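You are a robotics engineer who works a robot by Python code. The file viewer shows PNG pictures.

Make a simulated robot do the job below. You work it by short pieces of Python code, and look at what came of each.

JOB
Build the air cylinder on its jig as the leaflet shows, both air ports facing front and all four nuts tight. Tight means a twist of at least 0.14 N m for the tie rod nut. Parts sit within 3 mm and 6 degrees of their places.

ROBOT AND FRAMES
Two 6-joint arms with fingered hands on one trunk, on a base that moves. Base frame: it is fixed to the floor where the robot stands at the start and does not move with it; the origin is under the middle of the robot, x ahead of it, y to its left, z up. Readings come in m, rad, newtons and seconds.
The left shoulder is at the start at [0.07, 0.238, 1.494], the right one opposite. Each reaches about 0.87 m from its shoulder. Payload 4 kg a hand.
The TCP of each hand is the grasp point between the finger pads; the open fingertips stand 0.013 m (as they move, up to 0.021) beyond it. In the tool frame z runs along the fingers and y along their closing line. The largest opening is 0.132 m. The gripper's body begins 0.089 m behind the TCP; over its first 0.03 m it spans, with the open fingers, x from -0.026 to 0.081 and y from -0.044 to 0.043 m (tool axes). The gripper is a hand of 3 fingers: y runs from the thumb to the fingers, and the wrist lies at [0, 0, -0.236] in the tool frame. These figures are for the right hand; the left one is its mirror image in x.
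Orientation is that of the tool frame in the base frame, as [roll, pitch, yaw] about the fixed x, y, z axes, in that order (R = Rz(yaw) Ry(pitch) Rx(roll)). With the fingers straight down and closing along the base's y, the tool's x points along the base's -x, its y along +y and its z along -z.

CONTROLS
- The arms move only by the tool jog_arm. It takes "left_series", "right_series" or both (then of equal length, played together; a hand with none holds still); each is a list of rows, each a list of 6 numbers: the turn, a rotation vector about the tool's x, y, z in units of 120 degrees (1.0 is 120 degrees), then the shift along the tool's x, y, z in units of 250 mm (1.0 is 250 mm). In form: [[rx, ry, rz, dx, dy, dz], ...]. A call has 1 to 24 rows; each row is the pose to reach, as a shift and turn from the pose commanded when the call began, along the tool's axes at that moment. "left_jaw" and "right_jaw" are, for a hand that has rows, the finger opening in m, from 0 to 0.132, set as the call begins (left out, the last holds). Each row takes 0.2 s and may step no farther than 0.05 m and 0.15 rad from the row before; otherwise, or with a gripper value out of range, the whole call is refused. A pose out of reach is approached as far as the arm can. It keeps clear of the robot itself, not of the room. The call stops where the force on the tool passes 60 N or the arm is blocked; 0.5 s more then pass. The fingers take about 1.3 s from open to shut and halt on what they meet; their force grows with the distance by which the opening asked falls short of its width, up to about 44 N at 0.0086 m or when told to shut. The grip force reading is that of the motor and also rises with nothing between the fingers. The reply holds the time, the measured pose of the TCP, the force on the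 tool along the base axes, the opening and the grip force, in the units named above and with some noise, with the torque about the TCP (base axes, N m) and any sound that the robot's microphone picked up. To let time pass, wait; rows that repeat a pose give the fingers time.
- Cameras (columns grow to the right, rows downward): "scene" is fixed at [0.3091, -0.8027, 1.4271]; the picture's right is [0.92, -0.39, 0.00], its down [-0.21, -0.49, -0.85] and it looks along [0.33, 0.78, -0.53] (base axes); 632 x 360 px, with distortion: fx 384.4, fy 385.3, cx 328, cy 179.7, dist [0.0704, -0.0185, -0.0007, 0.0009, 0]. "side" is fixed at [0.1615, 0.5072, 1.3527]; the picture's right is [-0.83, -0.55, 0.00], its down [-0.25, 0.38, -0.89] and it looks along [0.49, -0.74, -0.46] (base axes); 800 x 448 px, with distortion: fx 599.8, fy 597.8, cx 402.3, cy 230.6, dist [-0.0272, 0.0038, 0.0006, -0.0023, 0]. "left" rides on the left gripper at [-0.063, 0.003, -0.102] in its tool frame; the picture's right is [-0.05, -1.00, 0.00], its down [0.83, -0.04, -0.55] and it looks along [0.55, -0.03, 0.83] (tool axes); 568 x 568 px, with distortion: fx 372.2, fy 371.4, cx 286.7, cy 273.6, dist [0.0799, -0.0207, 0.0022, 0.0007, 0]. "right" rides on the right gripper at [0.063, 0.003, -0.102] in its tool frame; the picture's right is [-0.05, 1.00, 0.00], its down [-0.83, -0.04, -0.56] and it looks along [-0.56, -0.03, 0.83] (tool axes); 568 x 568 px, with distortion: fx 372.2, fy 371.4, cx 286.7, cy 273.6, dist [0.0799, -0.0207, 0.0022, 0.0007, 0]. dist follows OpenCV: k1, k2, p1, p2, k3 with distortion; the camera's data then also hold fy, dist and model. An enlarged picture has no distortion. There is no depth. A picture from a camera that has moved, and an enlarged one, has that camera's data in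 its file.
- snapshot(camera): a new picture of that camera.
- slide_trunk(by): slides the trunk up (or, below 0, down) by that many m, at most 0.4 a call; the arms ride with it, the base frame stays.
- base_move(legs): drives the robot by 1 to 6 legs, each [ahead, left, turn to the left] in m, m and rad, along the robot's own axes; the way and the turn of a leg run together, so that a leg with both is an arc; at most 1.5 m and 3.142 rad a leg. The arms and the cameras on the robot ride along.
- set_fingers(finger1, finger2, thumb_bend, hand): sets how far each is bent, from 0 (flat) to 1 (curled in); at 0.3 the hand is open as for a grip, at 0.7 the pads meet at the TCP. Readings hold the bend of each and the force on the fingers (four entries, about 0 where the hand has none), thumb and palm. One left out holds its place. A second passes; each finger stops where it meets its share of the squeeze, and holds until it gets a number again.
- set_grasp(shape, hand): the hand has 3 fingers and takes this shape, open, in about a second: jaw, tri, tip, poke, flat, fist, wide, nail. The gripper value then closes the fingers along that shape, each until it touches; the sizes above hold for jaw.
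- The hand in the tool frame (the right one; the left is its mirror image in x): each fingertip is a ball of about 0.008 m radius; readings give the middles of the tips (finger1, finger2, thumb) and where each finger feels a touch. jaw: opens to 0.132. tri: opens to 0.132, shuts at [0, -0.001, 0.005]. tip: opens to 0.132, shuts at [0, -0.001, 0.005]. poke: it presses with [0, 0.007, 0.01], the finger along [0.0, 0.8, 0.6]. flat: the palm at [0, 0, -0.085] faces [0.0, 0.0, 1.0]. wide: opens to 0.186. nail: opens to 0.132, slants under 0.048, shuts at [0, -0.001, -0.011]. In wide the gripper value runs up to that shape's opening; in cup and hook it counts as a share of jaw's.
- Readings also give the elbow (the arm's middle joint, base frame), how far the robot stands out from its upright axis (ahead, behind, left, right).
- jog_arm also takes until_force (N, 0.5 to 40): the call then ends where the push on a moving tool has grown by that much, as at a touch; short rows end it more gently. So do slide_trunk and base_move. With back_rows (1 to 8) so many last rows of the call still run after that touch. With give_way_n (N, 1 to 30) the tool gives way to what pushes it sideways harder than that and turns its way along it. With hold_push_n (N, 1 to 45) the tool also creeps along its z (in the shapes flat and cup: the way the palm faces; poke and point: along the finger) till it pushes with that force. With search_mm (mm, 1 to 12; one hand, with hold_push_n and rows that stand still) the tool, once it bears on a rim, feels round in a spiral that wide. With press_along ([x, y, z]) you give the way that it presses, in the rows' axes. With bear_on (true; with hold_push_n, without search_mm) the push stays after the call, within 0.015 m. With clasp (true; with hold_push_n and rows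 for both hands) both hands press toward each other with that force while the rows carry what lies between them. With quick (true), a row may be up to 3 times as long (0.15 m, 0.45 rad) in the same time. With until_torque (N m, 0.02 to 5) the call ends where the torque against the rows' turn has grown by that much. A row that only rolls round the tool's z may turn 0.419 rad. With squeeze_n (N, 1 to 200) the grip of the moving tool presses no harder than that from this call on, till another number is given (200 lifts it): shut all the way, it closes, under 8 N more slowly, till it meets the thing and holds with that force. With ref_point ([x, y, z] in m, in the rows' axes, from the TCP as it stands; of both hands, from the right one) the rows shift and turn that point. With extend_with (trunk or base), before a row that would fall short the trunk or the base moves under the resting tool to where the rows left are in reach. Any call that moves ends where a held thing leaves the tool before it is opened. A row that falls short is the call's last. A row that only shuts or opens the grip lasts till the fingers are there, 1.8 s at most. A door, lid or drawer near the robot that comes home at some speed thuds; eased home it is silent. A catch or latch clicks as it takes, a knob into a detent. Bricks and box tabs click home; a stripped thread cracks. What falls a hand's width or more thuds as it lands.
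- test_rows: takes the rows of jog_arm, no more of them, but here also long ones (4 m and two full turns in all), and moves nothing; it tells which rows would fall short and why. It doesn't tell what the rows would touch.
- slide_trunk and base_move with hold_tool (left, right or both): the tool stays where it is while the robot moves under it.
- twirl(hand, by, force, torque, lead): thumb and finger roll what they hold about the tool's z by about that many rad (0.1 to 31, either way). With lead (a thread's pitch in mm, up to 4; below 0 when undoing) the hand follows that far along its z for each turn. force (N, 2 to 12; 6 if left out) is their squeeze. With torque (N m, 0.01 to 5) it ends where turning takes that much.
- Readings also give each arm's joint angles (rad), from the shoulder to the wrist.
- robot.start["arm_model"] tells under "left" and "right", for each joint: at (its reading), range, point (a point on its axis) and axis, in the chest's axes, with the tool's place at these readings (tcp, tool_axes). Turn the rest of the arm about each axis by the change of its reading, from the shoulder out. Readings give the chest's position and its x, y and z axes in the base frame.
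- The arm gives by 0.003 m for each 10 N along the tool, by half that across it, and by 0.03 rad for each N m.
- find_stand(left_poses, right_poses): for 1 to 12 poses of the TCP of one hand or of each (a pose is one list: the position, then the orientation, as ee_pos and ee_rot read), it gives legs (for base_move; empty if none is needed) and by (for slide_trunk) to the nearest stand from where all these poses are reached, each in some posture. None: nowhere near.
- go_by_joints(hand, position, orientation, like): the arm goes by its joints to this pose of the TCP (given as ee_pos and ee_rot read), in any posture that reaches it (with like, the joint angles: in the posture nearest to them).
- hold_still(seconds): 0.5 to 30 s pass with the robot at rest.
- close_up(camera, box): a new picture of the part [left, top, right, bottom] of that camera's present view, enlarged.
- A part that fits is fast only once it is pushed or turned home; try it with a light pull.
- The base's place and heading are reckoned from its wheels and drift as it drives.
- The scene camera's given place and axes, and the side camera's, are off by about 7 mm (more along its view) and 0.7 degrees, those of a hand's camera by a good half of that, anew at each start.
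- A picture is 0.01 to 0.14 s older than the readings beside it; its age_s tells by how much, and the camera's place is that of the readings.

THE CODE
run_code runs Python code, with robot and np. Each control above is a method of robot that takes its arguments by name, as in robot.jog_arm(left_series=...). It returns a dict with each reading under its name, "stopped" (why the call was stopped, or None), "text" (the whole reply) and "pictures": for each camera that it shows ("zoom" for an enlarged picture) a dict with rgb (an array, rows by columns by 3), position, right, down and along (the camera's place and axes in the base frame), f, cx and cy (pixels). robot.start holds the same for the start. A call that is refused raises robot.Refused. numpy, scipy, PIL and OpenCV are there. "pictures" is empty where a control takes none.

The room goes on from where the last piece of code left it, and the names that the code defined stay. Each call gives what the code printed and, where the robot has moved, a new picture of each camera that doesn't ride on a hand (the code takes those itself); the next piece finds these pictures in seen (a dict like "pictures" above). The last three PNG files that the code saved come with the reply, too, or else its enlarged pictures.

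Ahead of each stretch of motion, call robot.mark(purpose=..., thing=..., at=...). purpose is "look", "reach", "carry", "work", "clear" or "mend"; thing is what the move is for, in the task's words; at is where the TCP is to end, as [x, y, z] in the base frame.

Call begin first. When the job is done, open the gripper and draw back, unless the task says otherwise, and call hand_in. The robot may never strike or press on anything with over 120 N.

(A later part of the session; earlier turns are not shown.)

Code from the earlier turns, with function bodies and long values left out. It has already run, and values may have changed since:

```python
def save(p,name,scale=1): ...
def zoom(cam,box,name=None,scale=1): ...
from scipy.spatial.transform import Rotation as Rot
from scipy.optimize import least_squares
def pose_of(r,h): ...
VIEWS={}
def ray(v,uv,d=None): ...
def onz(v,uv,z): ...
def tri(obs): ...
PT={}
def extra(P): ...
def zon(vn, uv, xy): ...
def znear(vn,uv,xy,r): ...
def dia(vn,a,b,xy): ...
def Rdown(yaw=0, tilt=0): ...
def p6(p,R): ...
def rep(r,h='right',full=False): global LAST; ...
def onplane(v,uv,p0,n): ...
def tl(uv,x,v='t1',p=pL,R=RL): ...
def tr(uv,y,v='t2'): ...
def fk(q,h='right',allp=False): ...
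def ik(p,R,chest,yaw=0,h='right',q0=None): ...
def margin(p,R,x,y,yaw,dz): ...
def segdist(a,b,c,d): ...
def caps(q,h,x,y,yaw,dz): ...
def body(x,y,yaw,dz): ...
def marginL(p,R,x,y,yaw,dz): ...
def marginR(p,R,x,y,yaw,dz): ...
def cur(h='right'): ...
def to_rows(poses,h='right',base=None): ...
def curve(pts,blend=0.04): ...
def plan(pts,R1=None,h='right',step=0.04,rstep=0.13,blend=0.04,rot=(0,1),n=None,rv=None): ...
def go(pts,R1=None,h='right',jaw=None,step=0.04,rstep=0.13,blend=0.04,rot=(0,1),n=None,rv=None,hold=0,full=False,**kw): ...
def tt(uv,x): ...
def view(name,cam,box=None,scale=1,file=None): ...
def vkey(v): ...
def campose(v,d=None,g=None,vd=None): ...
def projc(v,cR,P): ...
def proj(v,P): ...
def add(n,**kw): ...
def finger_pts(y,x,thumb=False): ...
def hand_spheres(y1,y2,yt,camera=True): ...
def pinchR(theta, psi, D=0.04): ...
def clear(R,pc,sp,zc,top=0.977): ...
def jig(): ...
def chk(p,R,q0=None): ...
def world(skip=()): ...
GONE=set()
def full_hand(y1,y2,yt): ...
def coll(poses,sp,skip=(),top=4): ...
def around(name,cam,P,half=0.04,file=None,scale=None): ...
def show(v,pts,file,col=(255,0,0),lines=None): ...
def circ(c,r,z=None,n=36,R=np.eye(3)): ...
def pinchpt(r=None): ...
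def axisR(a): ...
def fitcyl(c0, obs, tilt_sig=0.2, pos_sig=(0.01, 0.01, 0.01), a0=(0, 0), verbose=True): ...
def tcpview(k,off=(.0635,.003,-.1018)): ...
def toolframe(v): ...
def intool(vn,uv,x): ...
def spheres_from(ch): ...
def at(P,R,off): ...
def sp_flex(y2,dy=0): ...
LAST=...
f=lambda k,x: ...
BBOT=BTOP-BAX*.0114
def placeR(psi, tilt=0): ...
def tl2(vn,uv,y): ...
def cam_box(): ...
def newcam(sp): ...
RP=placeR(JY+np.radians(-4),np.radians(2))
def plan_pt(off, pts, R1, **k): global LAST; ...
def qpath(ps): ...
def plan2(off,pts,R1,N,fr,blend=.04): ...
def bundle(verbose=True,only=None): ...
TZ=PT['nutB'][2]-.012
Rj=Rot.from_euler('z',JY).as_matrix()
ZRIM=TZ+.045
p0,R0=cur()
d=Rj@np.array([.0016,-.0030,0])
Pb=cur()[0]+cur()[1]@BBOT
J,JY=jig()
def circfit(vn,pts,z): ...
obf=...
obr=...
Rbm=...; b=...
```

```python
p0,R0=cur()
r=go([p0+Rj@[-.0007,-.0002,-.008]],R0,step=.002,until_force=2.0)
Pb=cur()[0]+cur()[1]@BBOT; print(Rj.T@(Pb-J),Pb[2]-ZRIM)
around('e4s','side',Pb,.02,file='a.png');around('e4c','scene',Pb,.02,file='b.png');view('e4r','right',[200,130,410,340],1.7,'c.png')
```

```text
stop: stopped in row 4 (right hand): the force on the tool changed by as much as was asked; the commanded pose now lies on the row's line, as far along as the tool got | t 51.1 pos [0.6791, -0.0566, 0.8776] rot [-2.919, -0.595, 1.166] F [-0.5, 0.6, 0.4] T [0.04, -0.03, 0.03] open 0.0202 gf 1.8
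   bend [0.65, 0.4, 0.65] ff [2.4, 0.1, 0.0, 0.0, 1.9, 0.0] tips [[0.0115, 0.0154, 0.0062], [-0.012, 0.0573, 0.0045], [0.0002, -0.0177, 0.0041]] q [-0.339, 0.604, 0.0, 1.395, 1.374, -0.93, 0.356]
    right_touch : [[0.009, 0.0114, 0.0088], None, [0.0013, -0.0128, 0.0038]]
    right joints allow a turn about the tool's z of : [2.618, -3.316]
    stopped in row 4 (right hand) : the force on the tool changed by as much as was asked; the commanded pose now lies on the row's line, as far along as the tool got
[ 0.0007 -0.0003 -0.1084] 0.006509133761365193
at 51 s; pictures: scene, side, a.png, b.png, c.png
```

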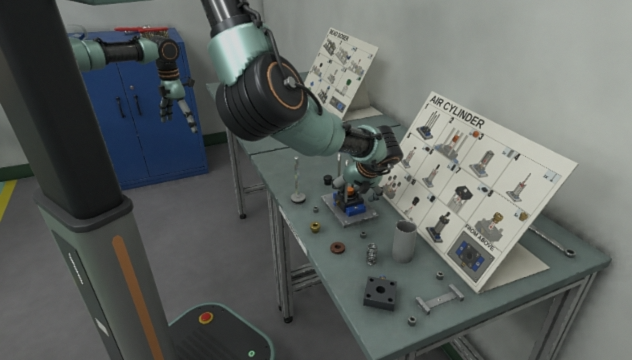

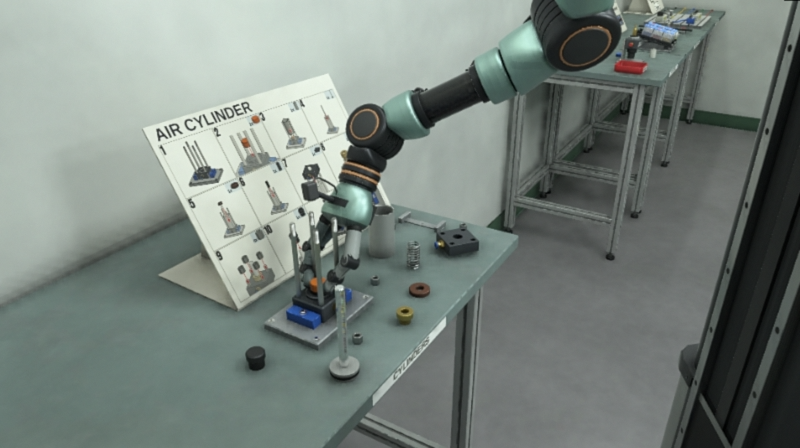

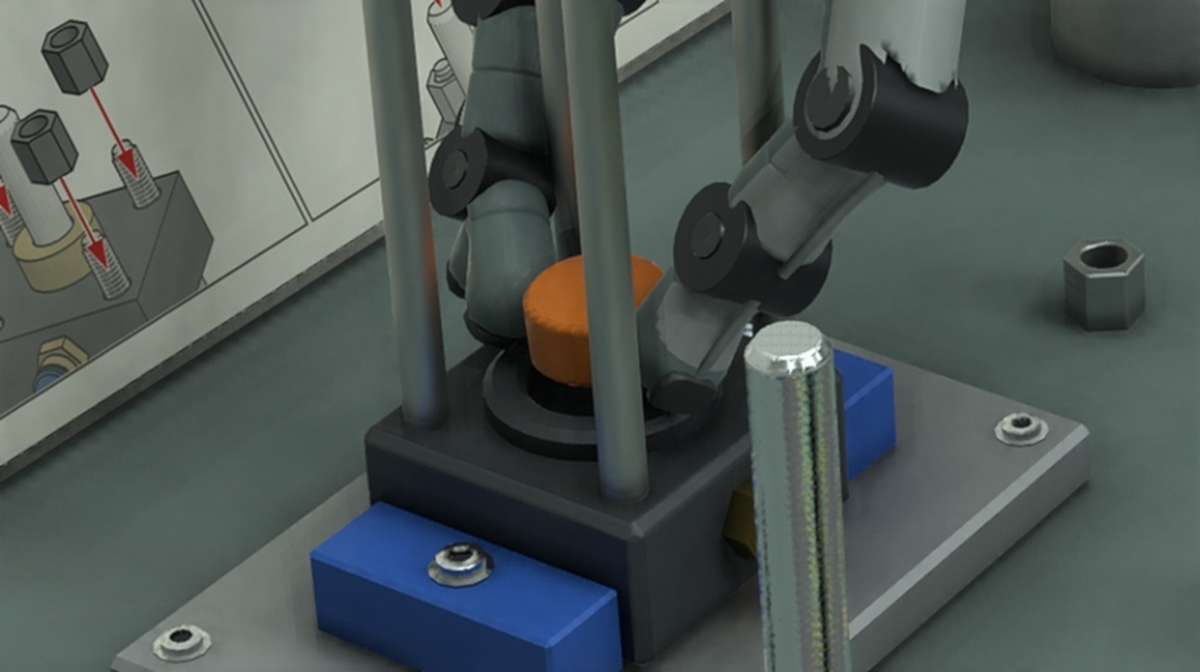

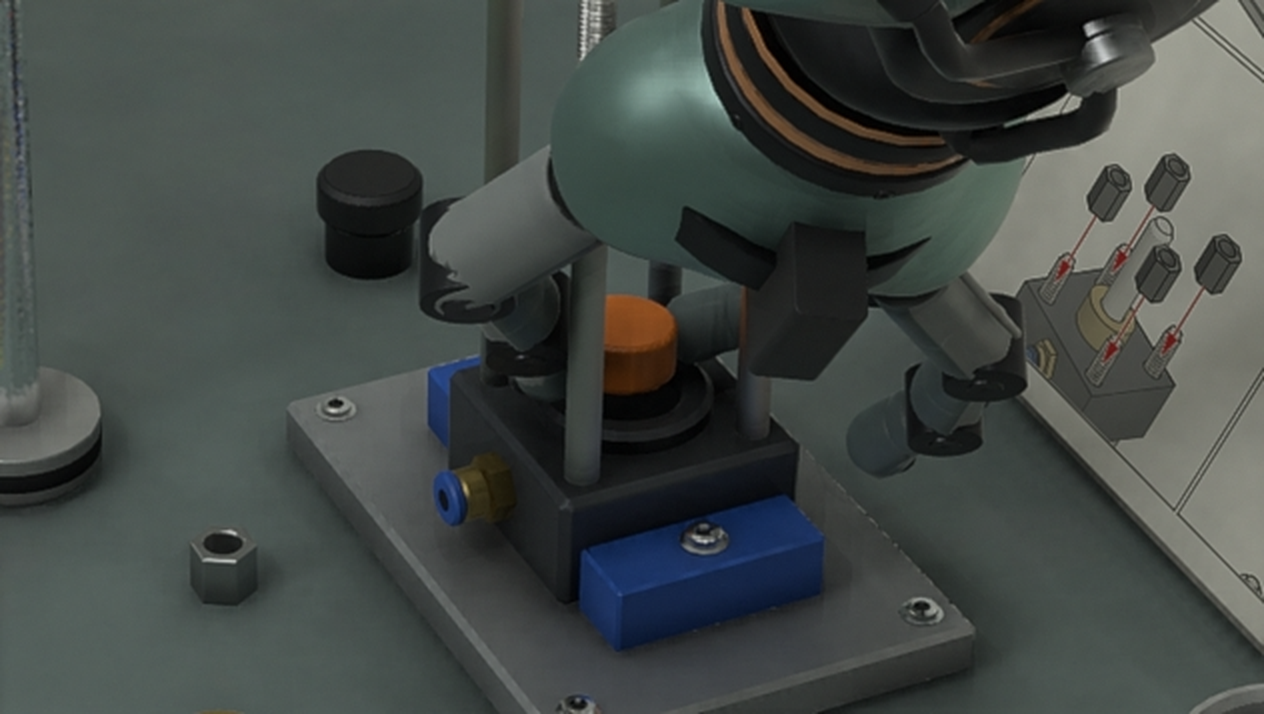

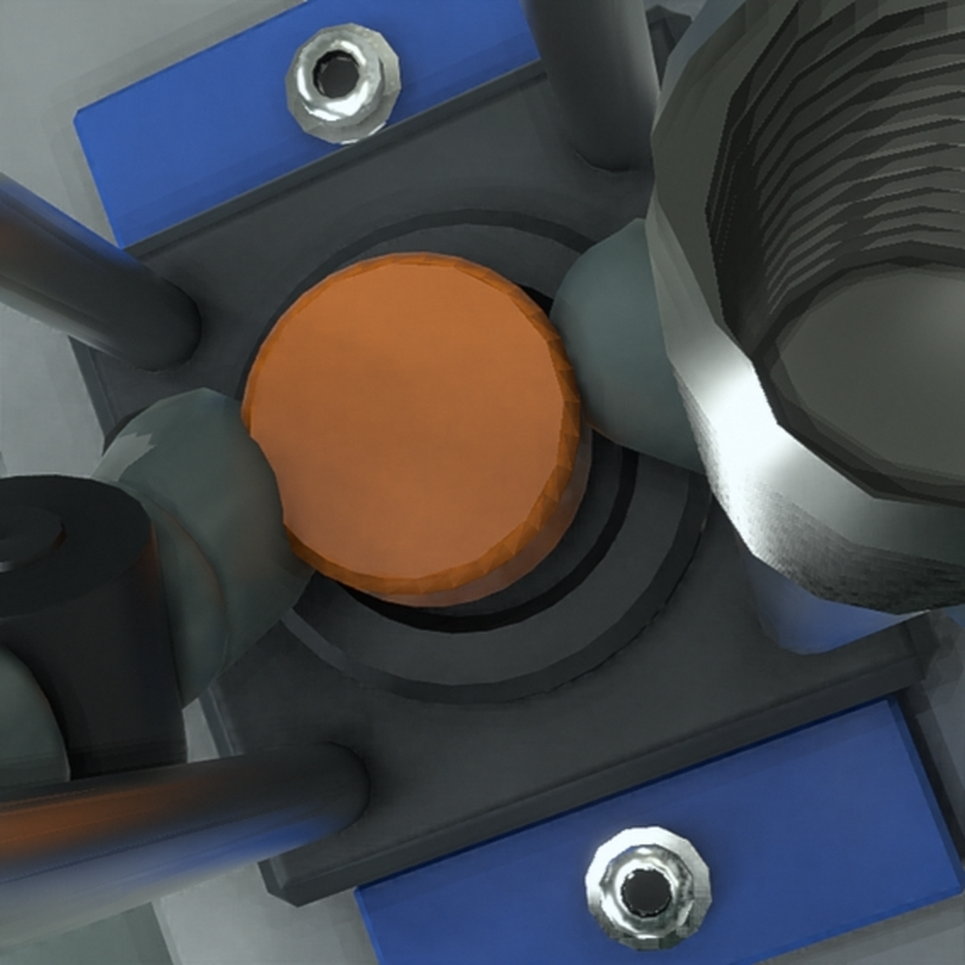

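```python
robot.mark(purpose='clear',thing='orange bumper',at=[float(J[0]),float(J[1])-.007,1.01])
rep(robot.set_fingers(finger1=0.615,thumb_bend=0.612,hand='right'))
around('e5s','side',Pb,.02,file='a.png');around('e5c','scene',Pb,.02,file='b.png');view('e5r','right',[200,130,410,340],1.7,'c.png')
```

```text
stop: None | t 52.2 pos [0.679, -0.0561, 0.8777] rot [-2.92, -0.591, 1.165] F [-0.4, -0.3, 0.0] T [0.02, 0.02, -0.02] open 0.0325 gf 0.1
   bend [0.61, 0.4, 0.61] ff [0.1, 0.1, 0.0, 0.1, 0.0, 0.0] tips [[0.0116, 0.0219, 0.0046], [-0.012, 0.0573, 0.0045], [-0.0001, -0.0245, 0.0043]] q [-0.337, 0.604, 0.0, 1.395, 1.372, -0.932, 0.358]
    left_mean force : [0.09, -0.22, 0.22]
    right_mean force : [0.11, 0.0, 0.03]
at 52 s; pictures: scene, side, a.png, b.png, c.png
```

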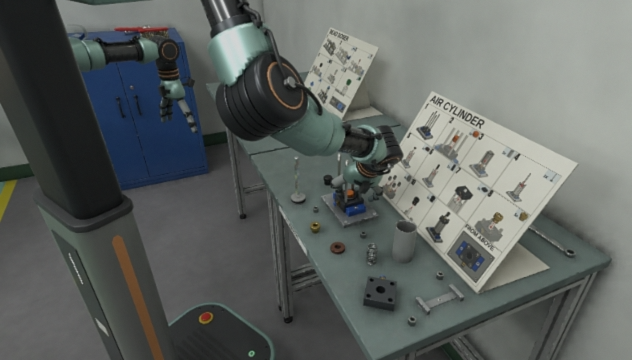

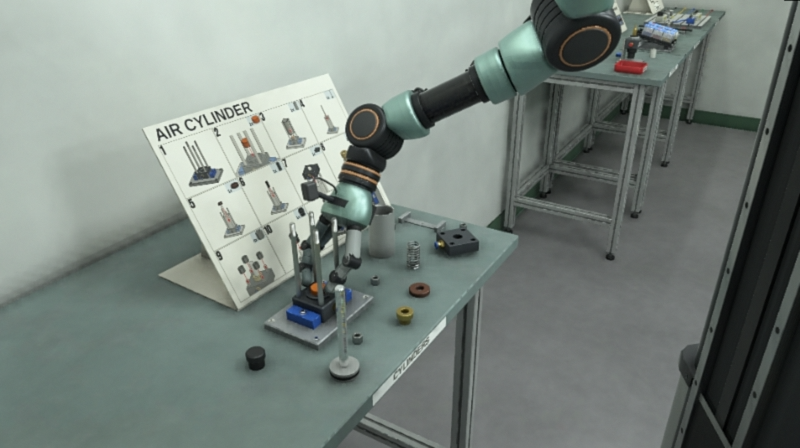

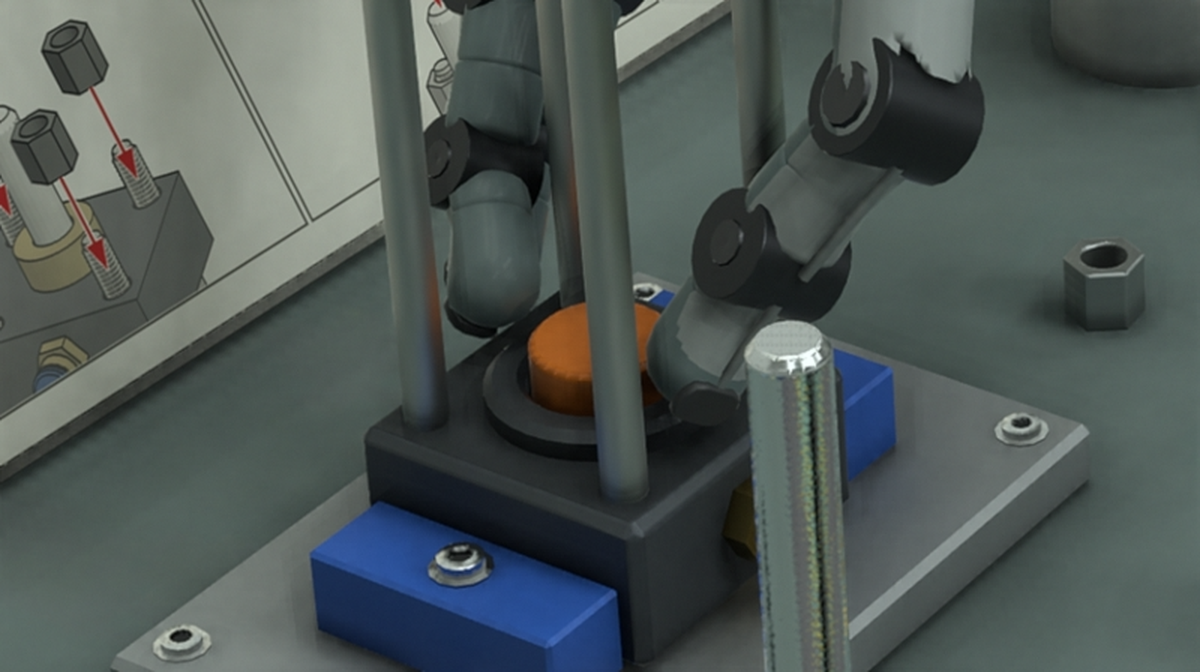

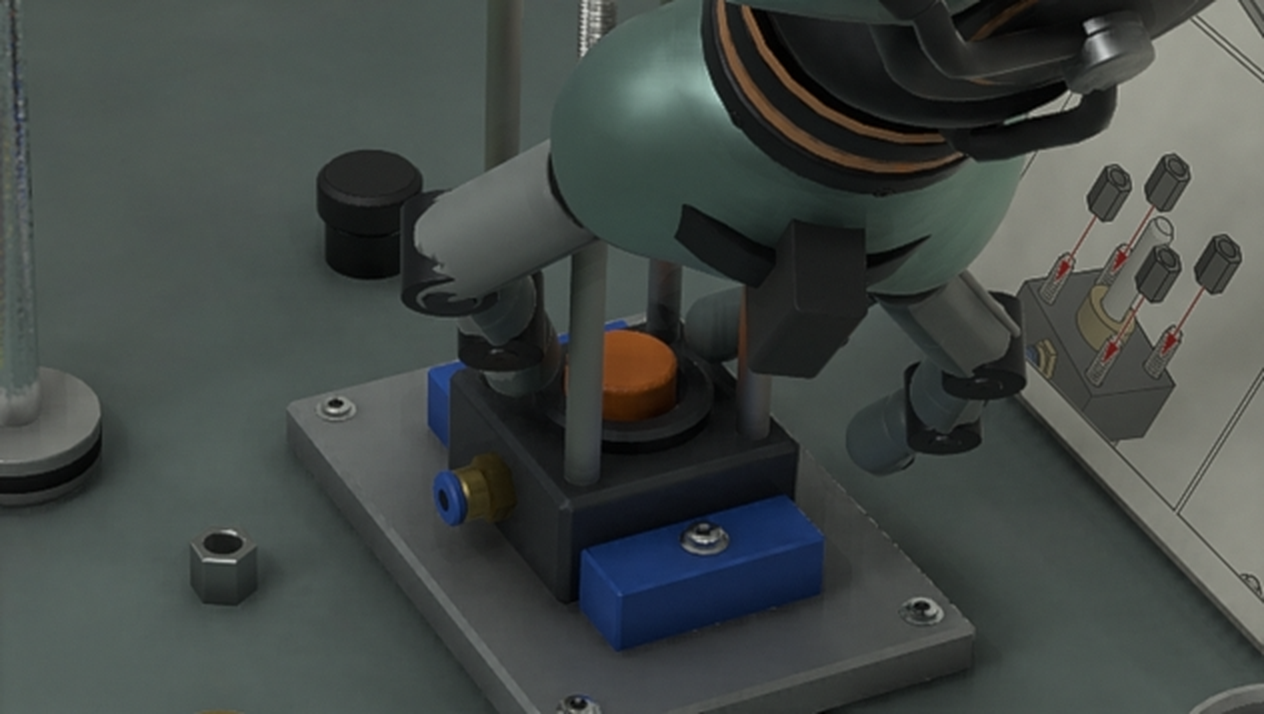

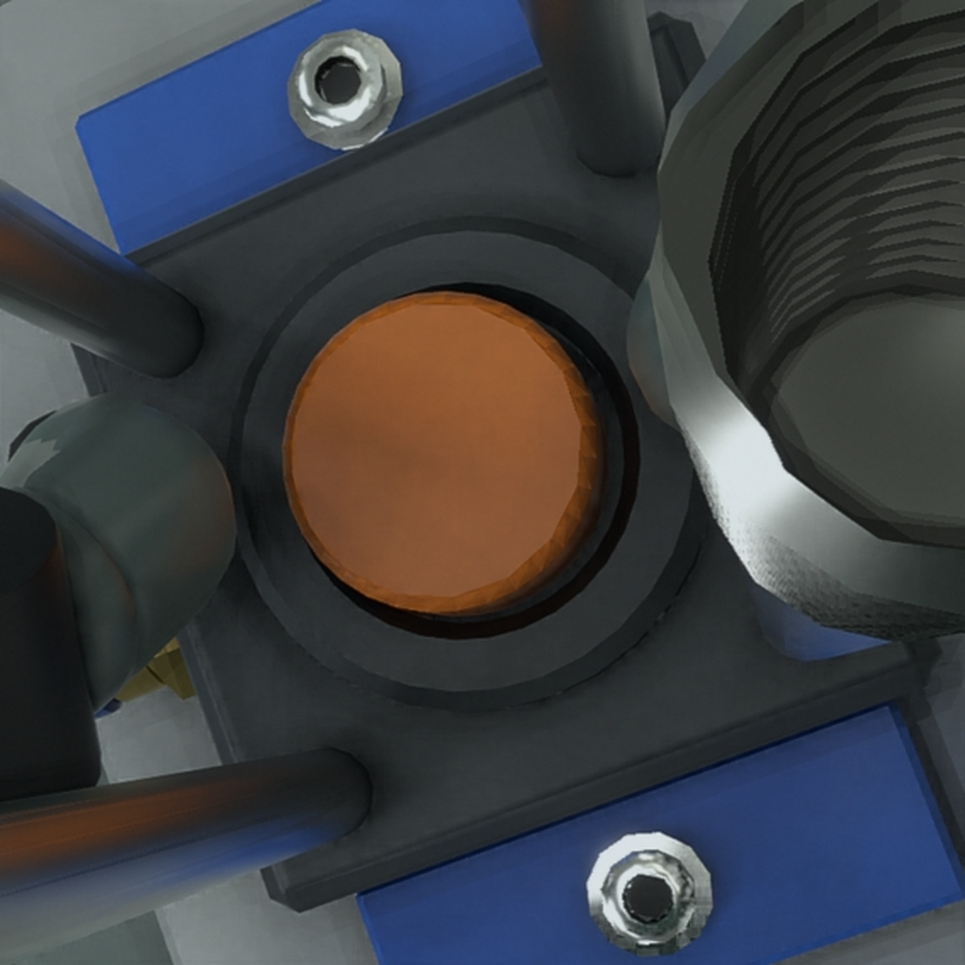

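```python
add('blue_p',e5r=(338,80));add('blue_m',e5r=(647,898)); bundle(verbose=False); J,JY=jig()
ob=[('e5s',('s',.0121),[(528,355),(531,390)]),('e5s',('c',0,.011),[(545,320),(580,303),(640,306),(555,367),(585,376)]),('e5c',('s',.0121),[(678,365),(677,395)]),('e5c',('c',0,.011),[(610,332),(640,332),(665,342),(635,381)]),
('e5r',('c',0,.011),[(293,450),(330,352),(440,302),(535,340),(581,440),(550,540),(470,596),(390,594),(320,540)])]
cb,Rbm=fitcyl([J[0],J[1],.871],ob,verbose=False); print((cb-[J[0],J[1],ZRIM])*1000,Rbm[:,2])
# tube: clearance of the three-finger grip to the rods
def clear2(sp,pc,psi,zc,d=(0,0)):
    R=Rdown(psi); return clear(R,np.array(pc)-R.T@[d[0],d[1],0],sp,zc,top=.9791)
for pen in (0.5,1.5):
    r_=22.75+8-pen; yf=np.sqrt(r_**2-144); m=(yf+r_)/2; sp3=newcam(hand_spheres(m,m,m)); pc=[0,(m-yf)/1000,.0046]
    print('3pt',pen,m,pc,[clear2(sp3,pc,0,.935,(0,dy)) for dy in (0,.001,.002)])
    yy=np.sqrt((2*r_)**2-144)/2; sp2=newcam(hand_spheres(yy,52,yy))
    print('2pt',yy,[(ps,clear2(sp2,[.006,0,.0046],np.radians(ps),.935)) for ps in (0,6,11)])
save(VIEWS['sA'],'a.png',0.2)
```

```text
[-0.848   0.3438  6.5504] [-0.028   0.0287  0.9992]
3pt 0.5 29.00900608614099 [0, np.float64(0.0012409939138590112), 0.0046] [{'f1': -1.0, 'f2': -1.0, 'th': 10.5, 'palm': 45.5, 'cam': 67.4}, {'f1': -0.4, 'f2': -0.4, 'th': 10.1, 'palm': 45.5, 'cam': 67.3}, {'f1': 0.3, 'f2': 0.3, 'th': 9.7, 'palm': 45.5, 'cam': 67.2}]
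2pt 29.648988178351043 [(0, {'f1': 4.9, 'f2': 19.2, 'th': 4.9, 'palm': 45.5, 'cam': 64.4}), (6, {'f1': 1.9, 'f2': 21.7, 'th': 1.9, 'palm': 45.5, 'cam': 63.8}), (11, {'f1': -0.6, 'f2': 24.0, 'th': -0.6, 'palm': 45.5, 'cam': 62.6})]
3pt 1.5 27.962564432834057 [0, np.float64(0.0012874355671659466), 0.0046] [{'f1': -1.7, 'f2': -1.7, 'th': 10.1, 'palm': 45.5, 'cam': 67.4}, {'f1': -1.1, 'f2': -1.1, 'th': 9.8, 'palm': 45.5, 'cam': 67.3}, {'f1': -0.5, 'f2': -0.5, 'th': 9.4, 'palm': 45.5, 'cam': 67.2}]
2pt 28.628002025988472 [(0, {'f1': 4.4, 'f2': 19.2, 'th': 4.4, 'palm': 45.5, 'cam': 64.4}), (6, {'f1': 1.5, 'f2': 21.7, 'th': 1.5, 'palm': 45.5, 'cam': 63.8}), (11, {'f1': -1.0, 'f2': 24.0, 'th': -1.0, 'palm': 45.5, 'cam': 62.6})]
at 52 s; pictures: a.png
```

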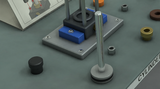

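```python
_fh=full_hand
def full_hand(y1,y2,yt): return newcam(_fh(y1,y2,yt))
def b_of(y): return 0.7-(y-8.6)/165
GONE.add('bump')
p0,R0=cur(); spo=full_hand(36,55,36)
print(clear(R0,R0.T@(np.array([J[0],J[1],p0[2]])-p0),spo,p0[2],top=.9791))
RT=Rdown(JY-np.pi/2); PTt=np.array([.006,-.0004,.0047]); Tb=PT['tube'].copy()
pre=at(Tb+[0,0,.016],RT,PTt)
ps=plan([p0+[0,0,.145],[.695,-.14,1.015],pre+[0,.012,.03],pre],RT,rot=(.3,.85),blend=.03,step=.035)
c=coll(ps[4:],spo,top=5); c=coll(ps,spo,top=5); qpath(ps); t=robot.test_rows(right_series=to_rows(ps))['text']; print(len(ps),t[:300]); print(np.array([p for p,R in ps]))
save(VIEWS['sA'],'a.png',0.2)
```

```text
{'f1': 10.6, 'f2': 15.5, 'th': 8.9, 'palm': 5.8, 'cam': 9.2}
clearance [('tr_pm', (8.0, 'f1', 0)), ('tr_mp', (10.9, 'th', 0)), ('tr_mm', (11.9, 'th', 0)), ('tube', (12.5, 'f1', 8)), ('tr_pp', (20.5, 'f1', 0))]
clearance [('tr_mm', (5.4, 'palm', 0)), ('rear', (5.8, 'f1', 0)), ('tr_mp', (7.8, 'th', 0)), ('tr_pm', (9.5, 'f1', 0)), ('tube', (12.5, 'f1', 12))]
q min [-0.8   0.63  0.    1.44  1.04 -1.04  0.4   0.  ] max [-0.35  1.48  0.    1.9   1.59 -0.61  0.83  0.  ] max step [0.1  0.2  0.   0.12 0.18 0.18 0.14 0.  ]
13 every row is in reach
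right fingertips at the last pose, as now bent (base frame): [[0.737, -0.251, 0.918], [0.772, -0.273, 0.918], [0.691, -0.265, 0.919]]
[[ 0.679  -0.0561  0.8909]
 [ 0.679  -0.0561  0.9174]
 [ 0.679  -0.0561  0.9504]
 [ 0.679  -0.0561  0.9835]
 [ 0.6804 -0.0636  1.0145]
 [ 0.6864 -0.0947  1.0192]
 [ 0.6925 -0.1269  1.0153]
 [ 0.6982 -0.1577  1.0051]
 [ 0.7034 -0.1866  0.9899]
 [ 0.7085 -0.2154  0.9745]
 [ 0.7132 -0.243   0.9571]
 [ 0.7151 -0.2592  0.9365]
 [ 0.7152 -0.2647  0.9245]]
at 52 s; pictures: scene, side, a.png
```

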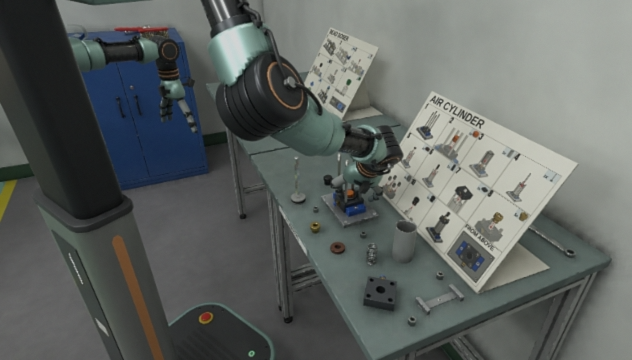

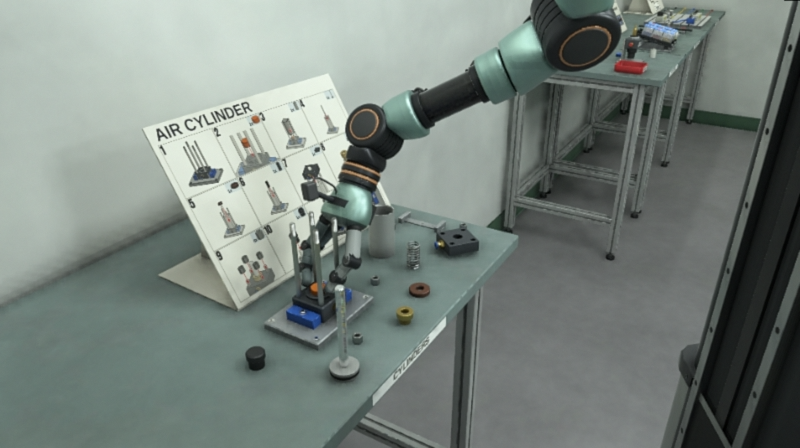

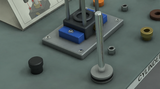

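```python
ps=plan([p0+[0,0,.142],[.695,-.125,1.008],pre+[0,.035,.022],pre],RT,rot=(.33,.62),blend=.025,step=.03)
c=coll(ps,spo,top=5); qpath(ps); t=robot.test_rows(right_series=to_rows(ps))['text']; print(len(ps),t[:100])
if c>4 and 'fall short' not in t:
    rep(robot.set_fingers(finger1=b_of(36),thumb_bend=b_of(36),hand='right'))
    robot.mark(purpose='reach',thing='tube',at=at(Tb-[0,0,.012],RT,PTt).tolist())
    rep(robot.jog_arm(right_series=to_rows(ps),squeeze_n=12))
    print(pinchpt()-Tb)
    around('f1s','side',Tb,.02,file='a.png');around('f1c','scene',Tb,.02,file='b.png');view('f1r','right',[110,70,470,430],1.7,'c.png')
```

```text
clearance [('rear', (4.0, 'f1', 0)), ('tr_mm', (5.4, 'palm', 0)), ('tr_mp', (7.8, 'th', 0)), ('tr_pm', (9.5, 'f1', 0)), ('tube', (12.5, 'f1', 20))]
q min [-0.59  0.62  0.    1.42  0.88 -1.36  0.39  0.  ] max [-0.34  1.16  0.    1.92  1.53 -0.78  0.9   0.  ] max step [0.05 0.11 0.   0.08 0.14 0.14 0.12 0.  ]
21 every row is in reach
right fingertips at the last pose, as now bent (base frame): [[0.737, -0.251,
at 52 s; pictures: scene, side
```

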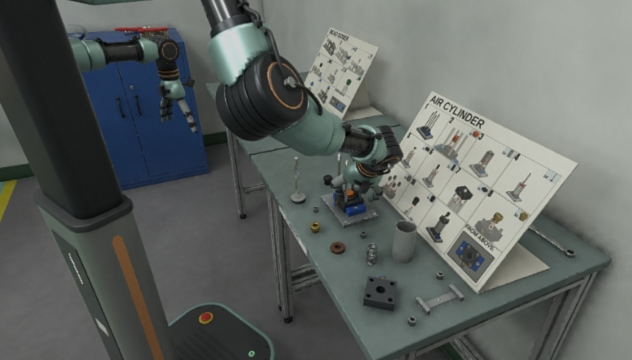

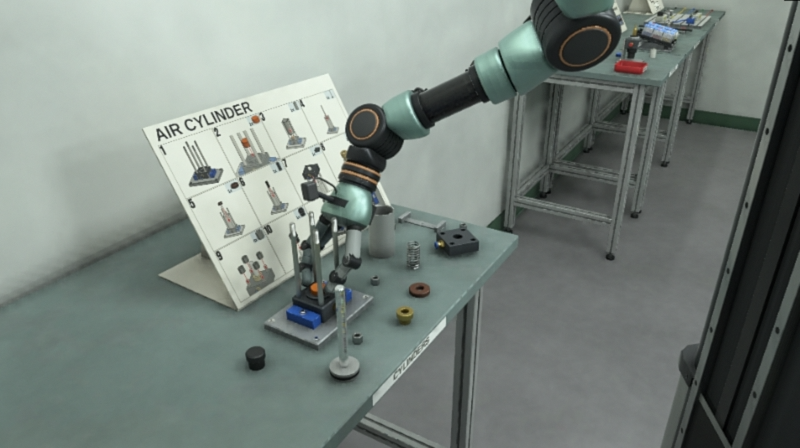

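```python
rep(robot.set_fingers(finger1=b_of(36),thumb_bend=b_of(36),hand='right'))
robot.mark(purpose='reach',thing='tube',at=at(Tb-[0,0,.012],RT,PTt).tolist())
rep(robot.jog_arm(right_series=to_rows(ps),squeeze_n=12))
print(pinchpt()-Tb)
around('f1s','side',Tb,.02,file='a.png');around('f1c','scene',Tb,.02,file='b.png');view('f1r','right',[110,70,470,430],1.7,'c.png')
```

```text
stop: None | t 53.9 pos [0.679, -0.0562, 0.8777] rot [-2.92, -0.591, 1.165] F [-0.1, -0.4, 0.0] T [0.0, 0.02, -0.03] open 0.0586 gf 0.0
   bend [0.53, 0.4, 0.53] ff [0.1, 0.1, 0.0, 0.1, 0.0, 0.0] tips [[0.0123, 0.0362, 0.0056], [-0.012, 0.0573, 0.0045], [0.0002, -0.037, 0.0037]] q [-0.337, 0.604, 0.0, 1.395, 1.372, -0.932, 0.358]
    left_mean force : [0.02, -0.08, -0.08]
    right_mean force : [0.05, -0.13, -0.01]
stop: None | t 58.5 pos [0.7152, -0.266, 0.9226] rot [-3.141, -0.005, 1.613] F [0.3, -0.1, 0.4] T [0.01, -0.02, 0.05] open 0.0586 gf 0.1
   bend [0.53, 0.4, 0.53] ff [0.0, 0.1, 0.0, 0.0, 0.1, 0.0] tips [[0.0123, 0.0362, 0.0056], [-0.012, 0.0573, 0.0045], [0.0002, -0.037, 0.0037]] q [-0.525, 1.028, 0.0, 1.527, 1.054, -1.019, 0.445]
    right joints allow a turn about the tool's z of : [2.443, -3.316]
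[[ 0.0363  0.0065  0.0133]
 [ 0.0584 -0.0168  0.0142]
 [-0.0363 -0.0086  0.0152]]
at 59 s; pictures: scene, side, a.png, b.png, c.png
```

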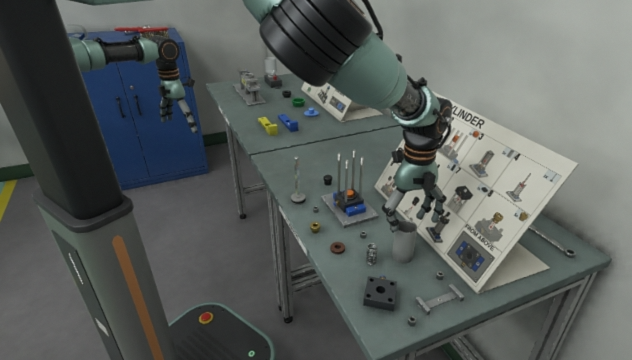

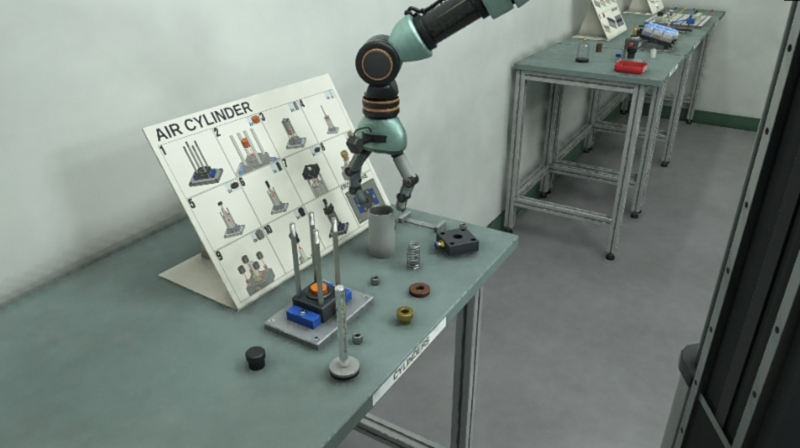

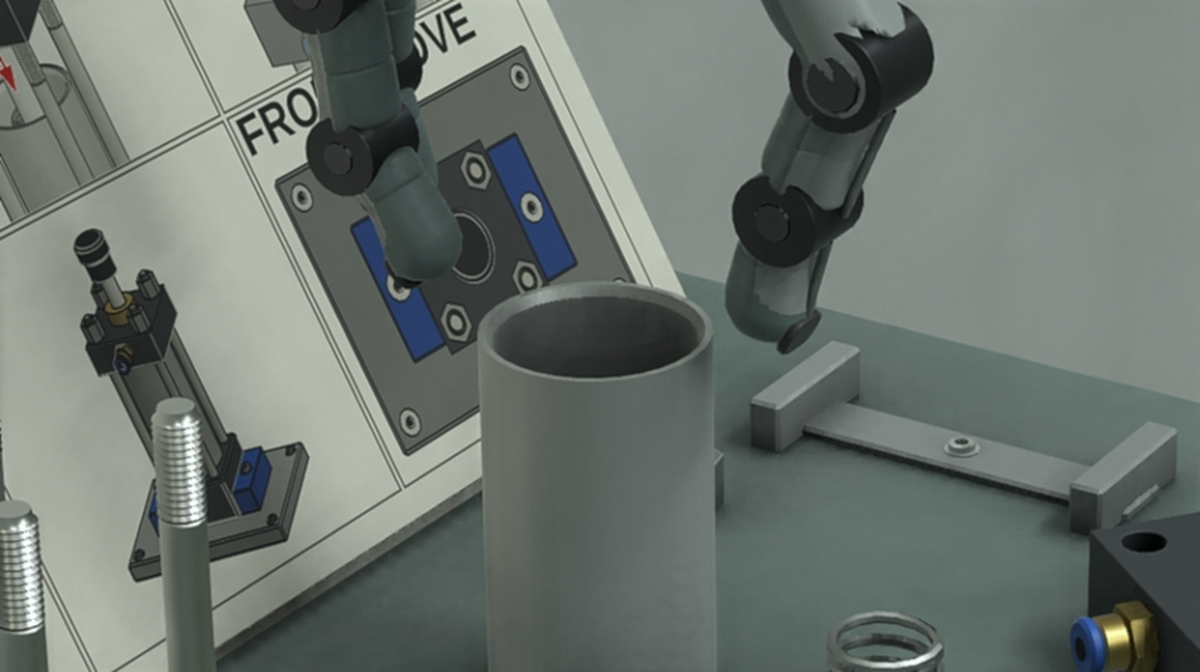

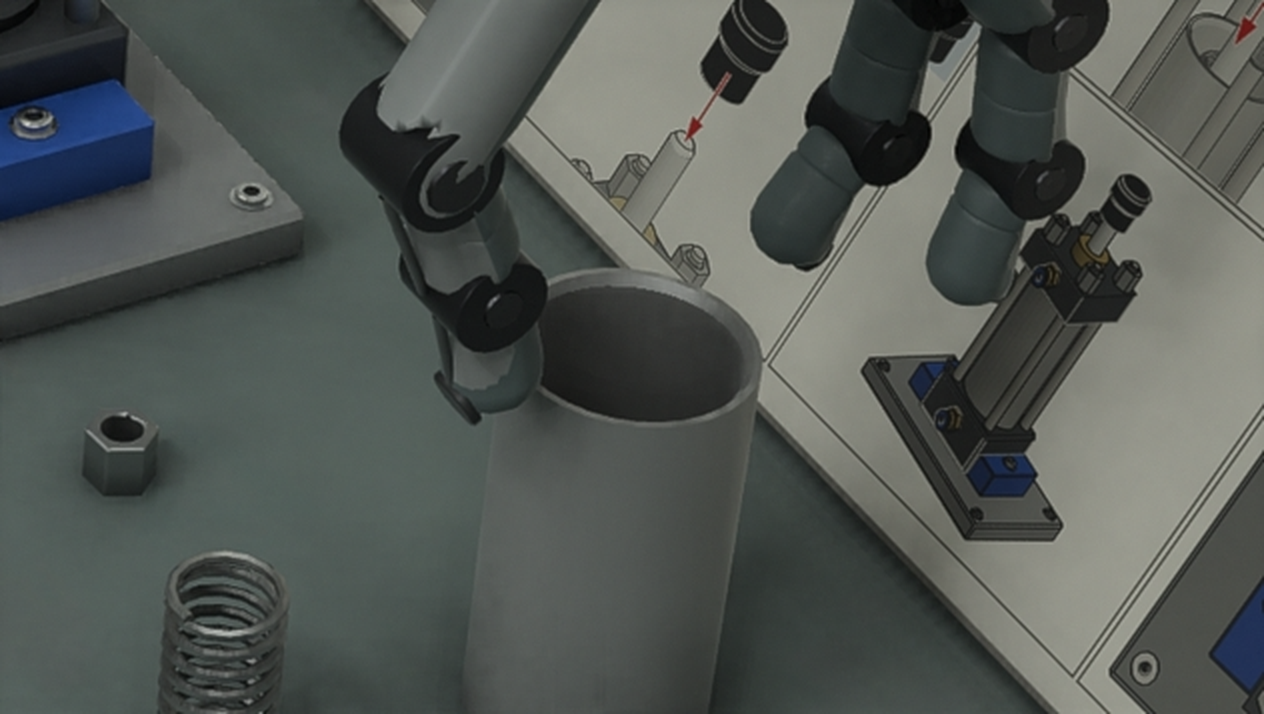

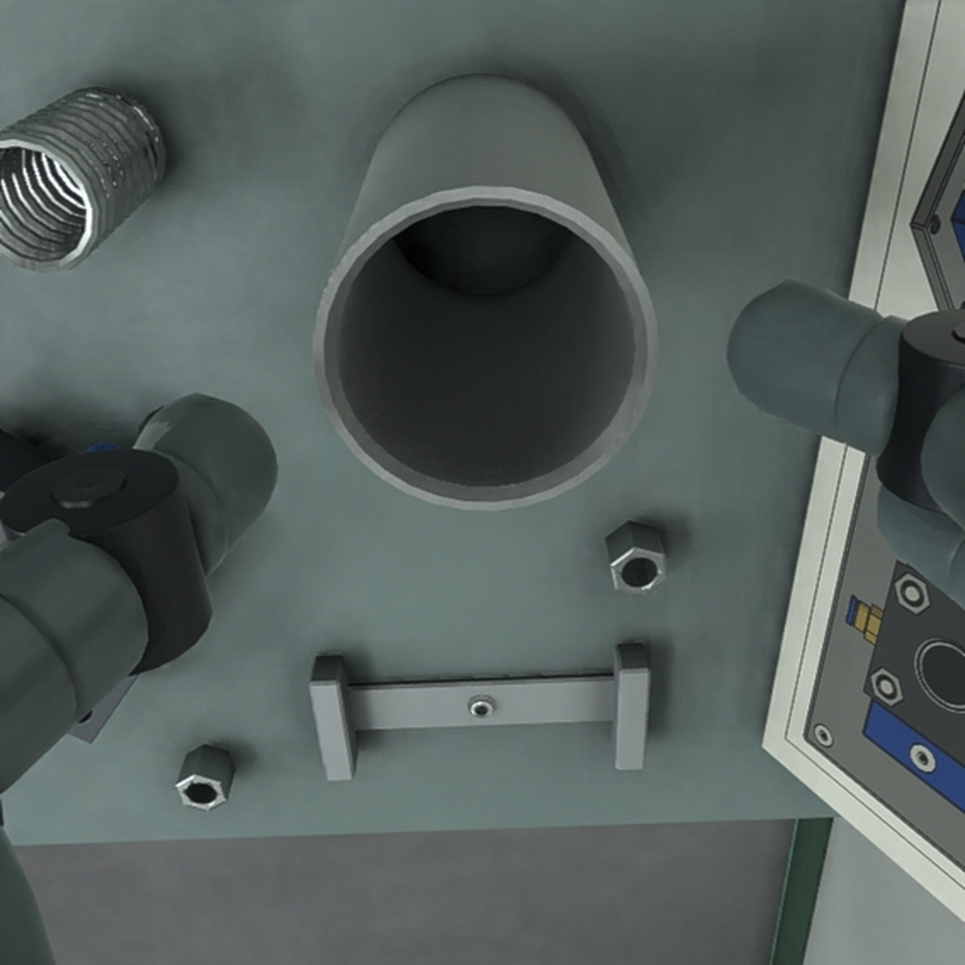

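```python
W=pinchpt(); t1=tri({'f1s':(422,240),'f1c':(795,220)}); tT=tri({'f1s':(766,300),'f1c':(497,368)})
print('fixed-read',(t1-W[0])*1000,(tT-W[2])*1000)
x,e=circfit('f1r',[(313,340),(360,235),(480,186),(600,228),(657,340),(610,462),(490,510),(370,462)],Tb[2]); print((x[:2]-Tb[:2])*1000,x[2],e)
p,R=toolframe(VIEWS['f1r']); Wh=np.array(LAST['right_fingertips'])@R.T+p; mh=(Wh[0]+Wh[2])/2; mf=(t1+tT)/2
d1=x[:2]-mh[:2]; d2=Tb[:2]-mf[:2]; print(d1,d2); d=np.r_[(d1+d2)/2,Tb[2]-.012-mf[2]]
if np.abs(d1-d2).max()<.002:
    go([cur()[0]+d],RT,step=.012); print(pinchpt()-Tb)
    rep(robot.set_fingers(finger1=b_of(21),thumb_bend=b_of(28.0),hand='right')); print(pinchpt()-Tb)
    around('f2s','side',Tb,.02,file='a.png');view('f2r','right',[110,70,470,430],1.7,'c.png')
```

```text
fixed-read [ 0.4581  0.1706 -0.2354] [ 2.056   0.2918 -3.1466]
[0.0549 0.5724] 0.02274316711857719 0.0005940339620569314
[-0.0017  0.0007] [-0.0012  0.0008]
stop: None | t 59.7 pos [0.7146, -0.2634, 0.8991] rot [-3.137, 0.001, 1.61] F [0.2, -0.7, -1.1] T [0.01, -0.02, -0.01] open 0.0586 gf 0.0
   bend [0.53, 0.4, 0.53] ff [0.1, 0.0, 0.1, 0.0, 0.1, 0.0] tips [[0.0123, 0.0362, 0.0056], [-0.012, 0.0573, 0.0045], [0.0002, -0.037, 0.0037]] q [-0.443, 0.918, 0.0, 1.45, 0.967, -1.061, 0.38]
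    right joints allow a turn about the tool's z of : [2.618, -3.316]
[[ 0.0357  0.009  -0.0104]
 [ 0.0577 -0.0144 -0.0094]
 [-0.037  -0.006  -0.0082]]
stop: None | t 61.0 pos [0.7148, -0.2633, 0.8992] rot [-3.139, 0.001, 1.613] F [-0.1, 0.7, 0.0] T [0.0, -0.05, 0.02] open 0.0435 gf 4.1
   bend [0.58, 0.4, 0.57] ff [4.4, 0.1, 0.0, 0.1, 4.2, 0.1] tips [[0.0119, 0.0278, 0.0058], [-0.012, 0.0573, 0.0045], [-0.0007, -0.0291, 0.0035]] q [-0.443, 0.918, 0.0, 1.452, 0.967, -1.059, 0.382]
    left_mean force : [0.01, 0.23, -0.08]
    right_mean force : [-0.05, 0.19, 0.0]
    right_touch : [[0.0105, 0.0223, 0.0061], None, [0.0018, -0.0214, 0.0043]]
[[ 0.0275  0.0085 -0.0104]
 [ 0.058  -0.0142 -0.0092]
 [-0.0288 -0.0065 -0.008 ]]
at 61 s; pictures: scene, side, a.png, c.png
```

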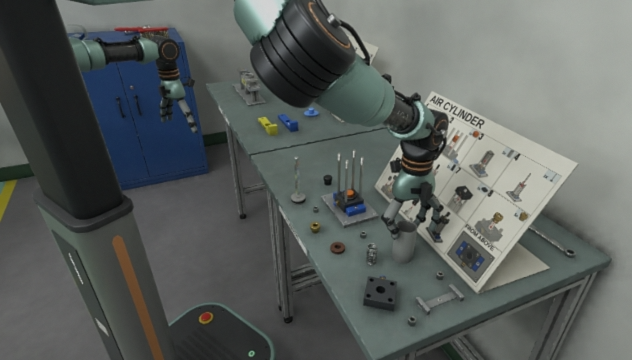

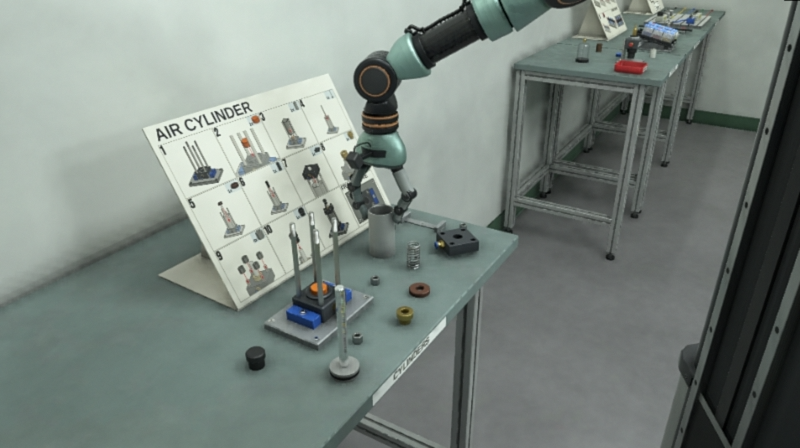

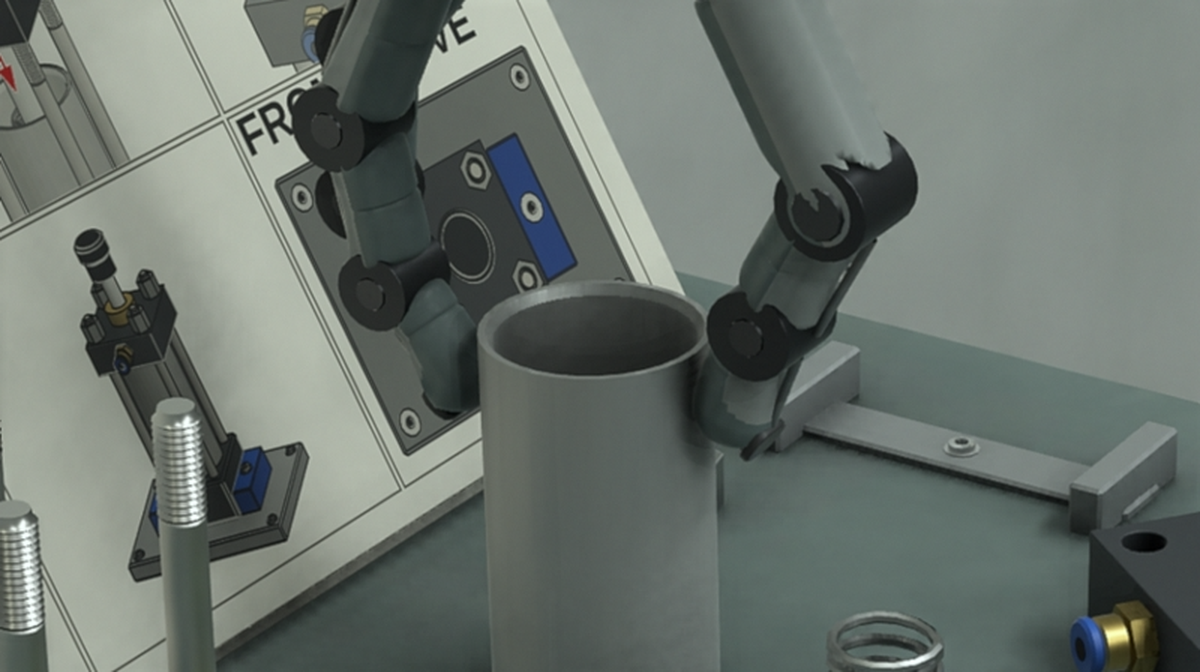

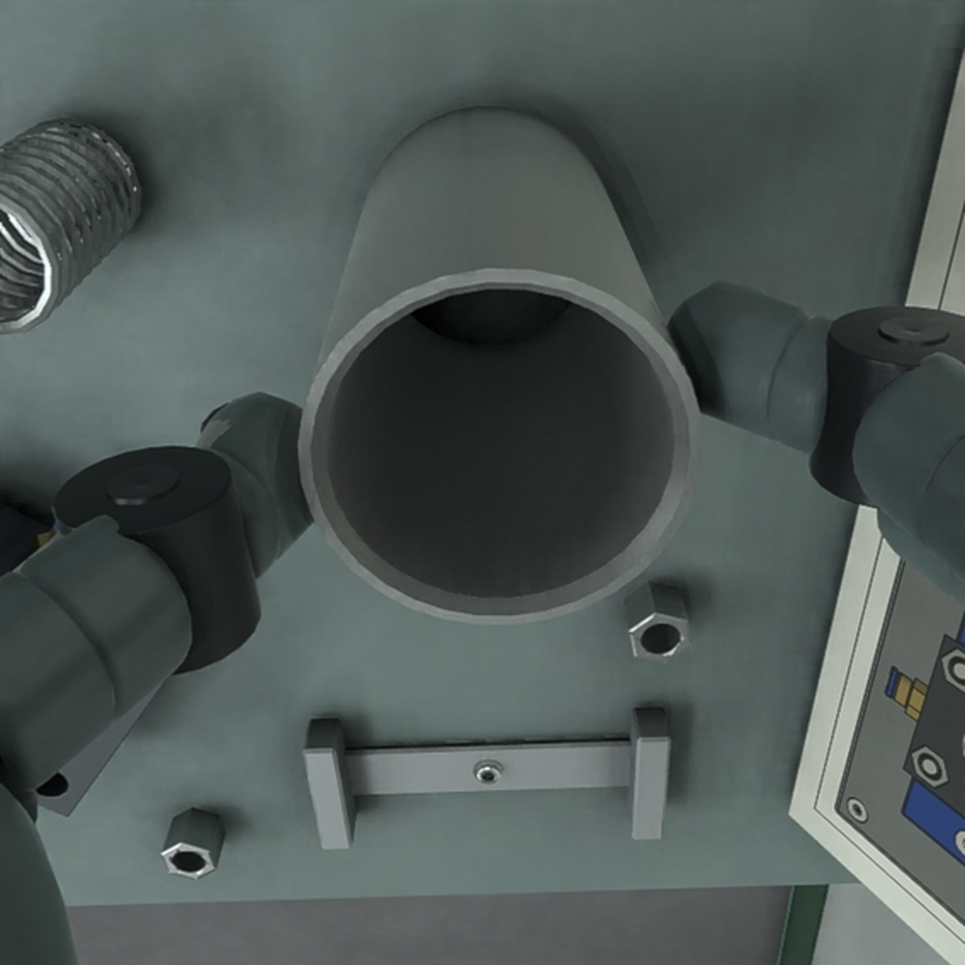

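```python
GONE.add('tube')
def held(sp,c_top,r_,L,ax=(0,0,1),n=12):
    P=[np.array(c_top)+np.array(ax)*z+[(r_-.002)*np.cos(a),(r_-.002)*np.sin(a),0] for z in np.linspace(.002,L-.002,max(2,int(L/.008))) for a in np.linspace(0,2*np.pi,n,endpoint=False)]
    return np.r_[sp[0],['held']*len(P)],np.r_[sp[1],P],np.r_[sp[2],np.full(len(P),.002)]
p0,R0=cur(); TT=R0.T@(Tb-p0); print(TT); TB=TT+[0,0,.085]
spT=held(full_hand(28,57,29),TT,.0228,.085,n=24)
end=at([J[0],J[1],.9791+.008],RT,TB)
ps=plan([p0+[0,0,.045],[.655,-.16,1.0],[.615,-.095,1.06],[.635,-.07,end[2]+.016],end+[0,0,.012],end],RT,blend=.03,step=.03)
c=coll(ps,spT,top=6); qpath(ps); t=robot.test_rows(right_series=to_rows(ps))['text']; print(len(ps),t[:100])
if c>6 and 'fall short' not in t:
    robot.mark(purpose='carry',thing='tube',at=at([J[0],J[1],TZ+.04],RT,TB).tolist())
    rep(robot.jog_arm(right_series=to_rows(ps)))
    Pb=cur()[0]+cur()[1]@TB; print(Rj.T@(Pb-J))
    around('f3s','side',Pb+[0,0,.035],.06,file='a.png');around('f3c','scene',Pb+[0,0,.035],.06,file='b.png');view('f3r','right',[110,30,470,390],1.7,'c.png')
```

```text
[ 0.0046 -0.     -0.0046]
clearance [('tr_mm', (8.6, 'held', 13)), ('tr_pp', (8.7, 'held', 13)), ('tr_mp', (8.7, 'held', 13)), ('tr_pm', (8.8, 'held', 13)), ('spring', (31.3, 'held', 3)), ('leaflet', (54.8, 'f2', 0))]
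q min [-0.68  0.67  0.    1.48  0.68 -1.84  0.4   0.  ] max [-0.17  1.22  0.    2.31  1.08 -1.01  1.13  0.  ] max step [0.14 0.14 0.   0.12 0.06 0.19 0.13 0.  ]
14 every row is in reach
right fingertips at the last pose, as now bent (base frame): [[0.707, -0.039, 
stop: None | t 64.3 pos [0.6772, -0.0526, 1.0677] rot [3.139, 0.004, 1.611] F [-0.4, 0.1, -0.1] T [0.0, -0.02, 0.01] open 0.043 gf 4.9
   bend [0.57, 0.4, 0.59] ff [4.8, 0.1, 0.0, 0.0, 4.9, 0.0] tips [[0.0123, 0.029, 0.0068], [-0.012, 0.0573, 0.0045], [0.0001, -0.0273, 0.004]] q [-0.185, 0.677, 0.0, 2.15, 0.689, -1.841, 0.853]
    right_touch : [[0.0099, 0.0233, 0.0072], None, [0.0007, -0.0208, 0.0043]]
    right joints allow a turn about the tool's z of : [2.094, -3.84]
[-0.0026  0.0005  0.008 ]
at 64 s; pictures: scene, side, a.png, b.png, c.png
```

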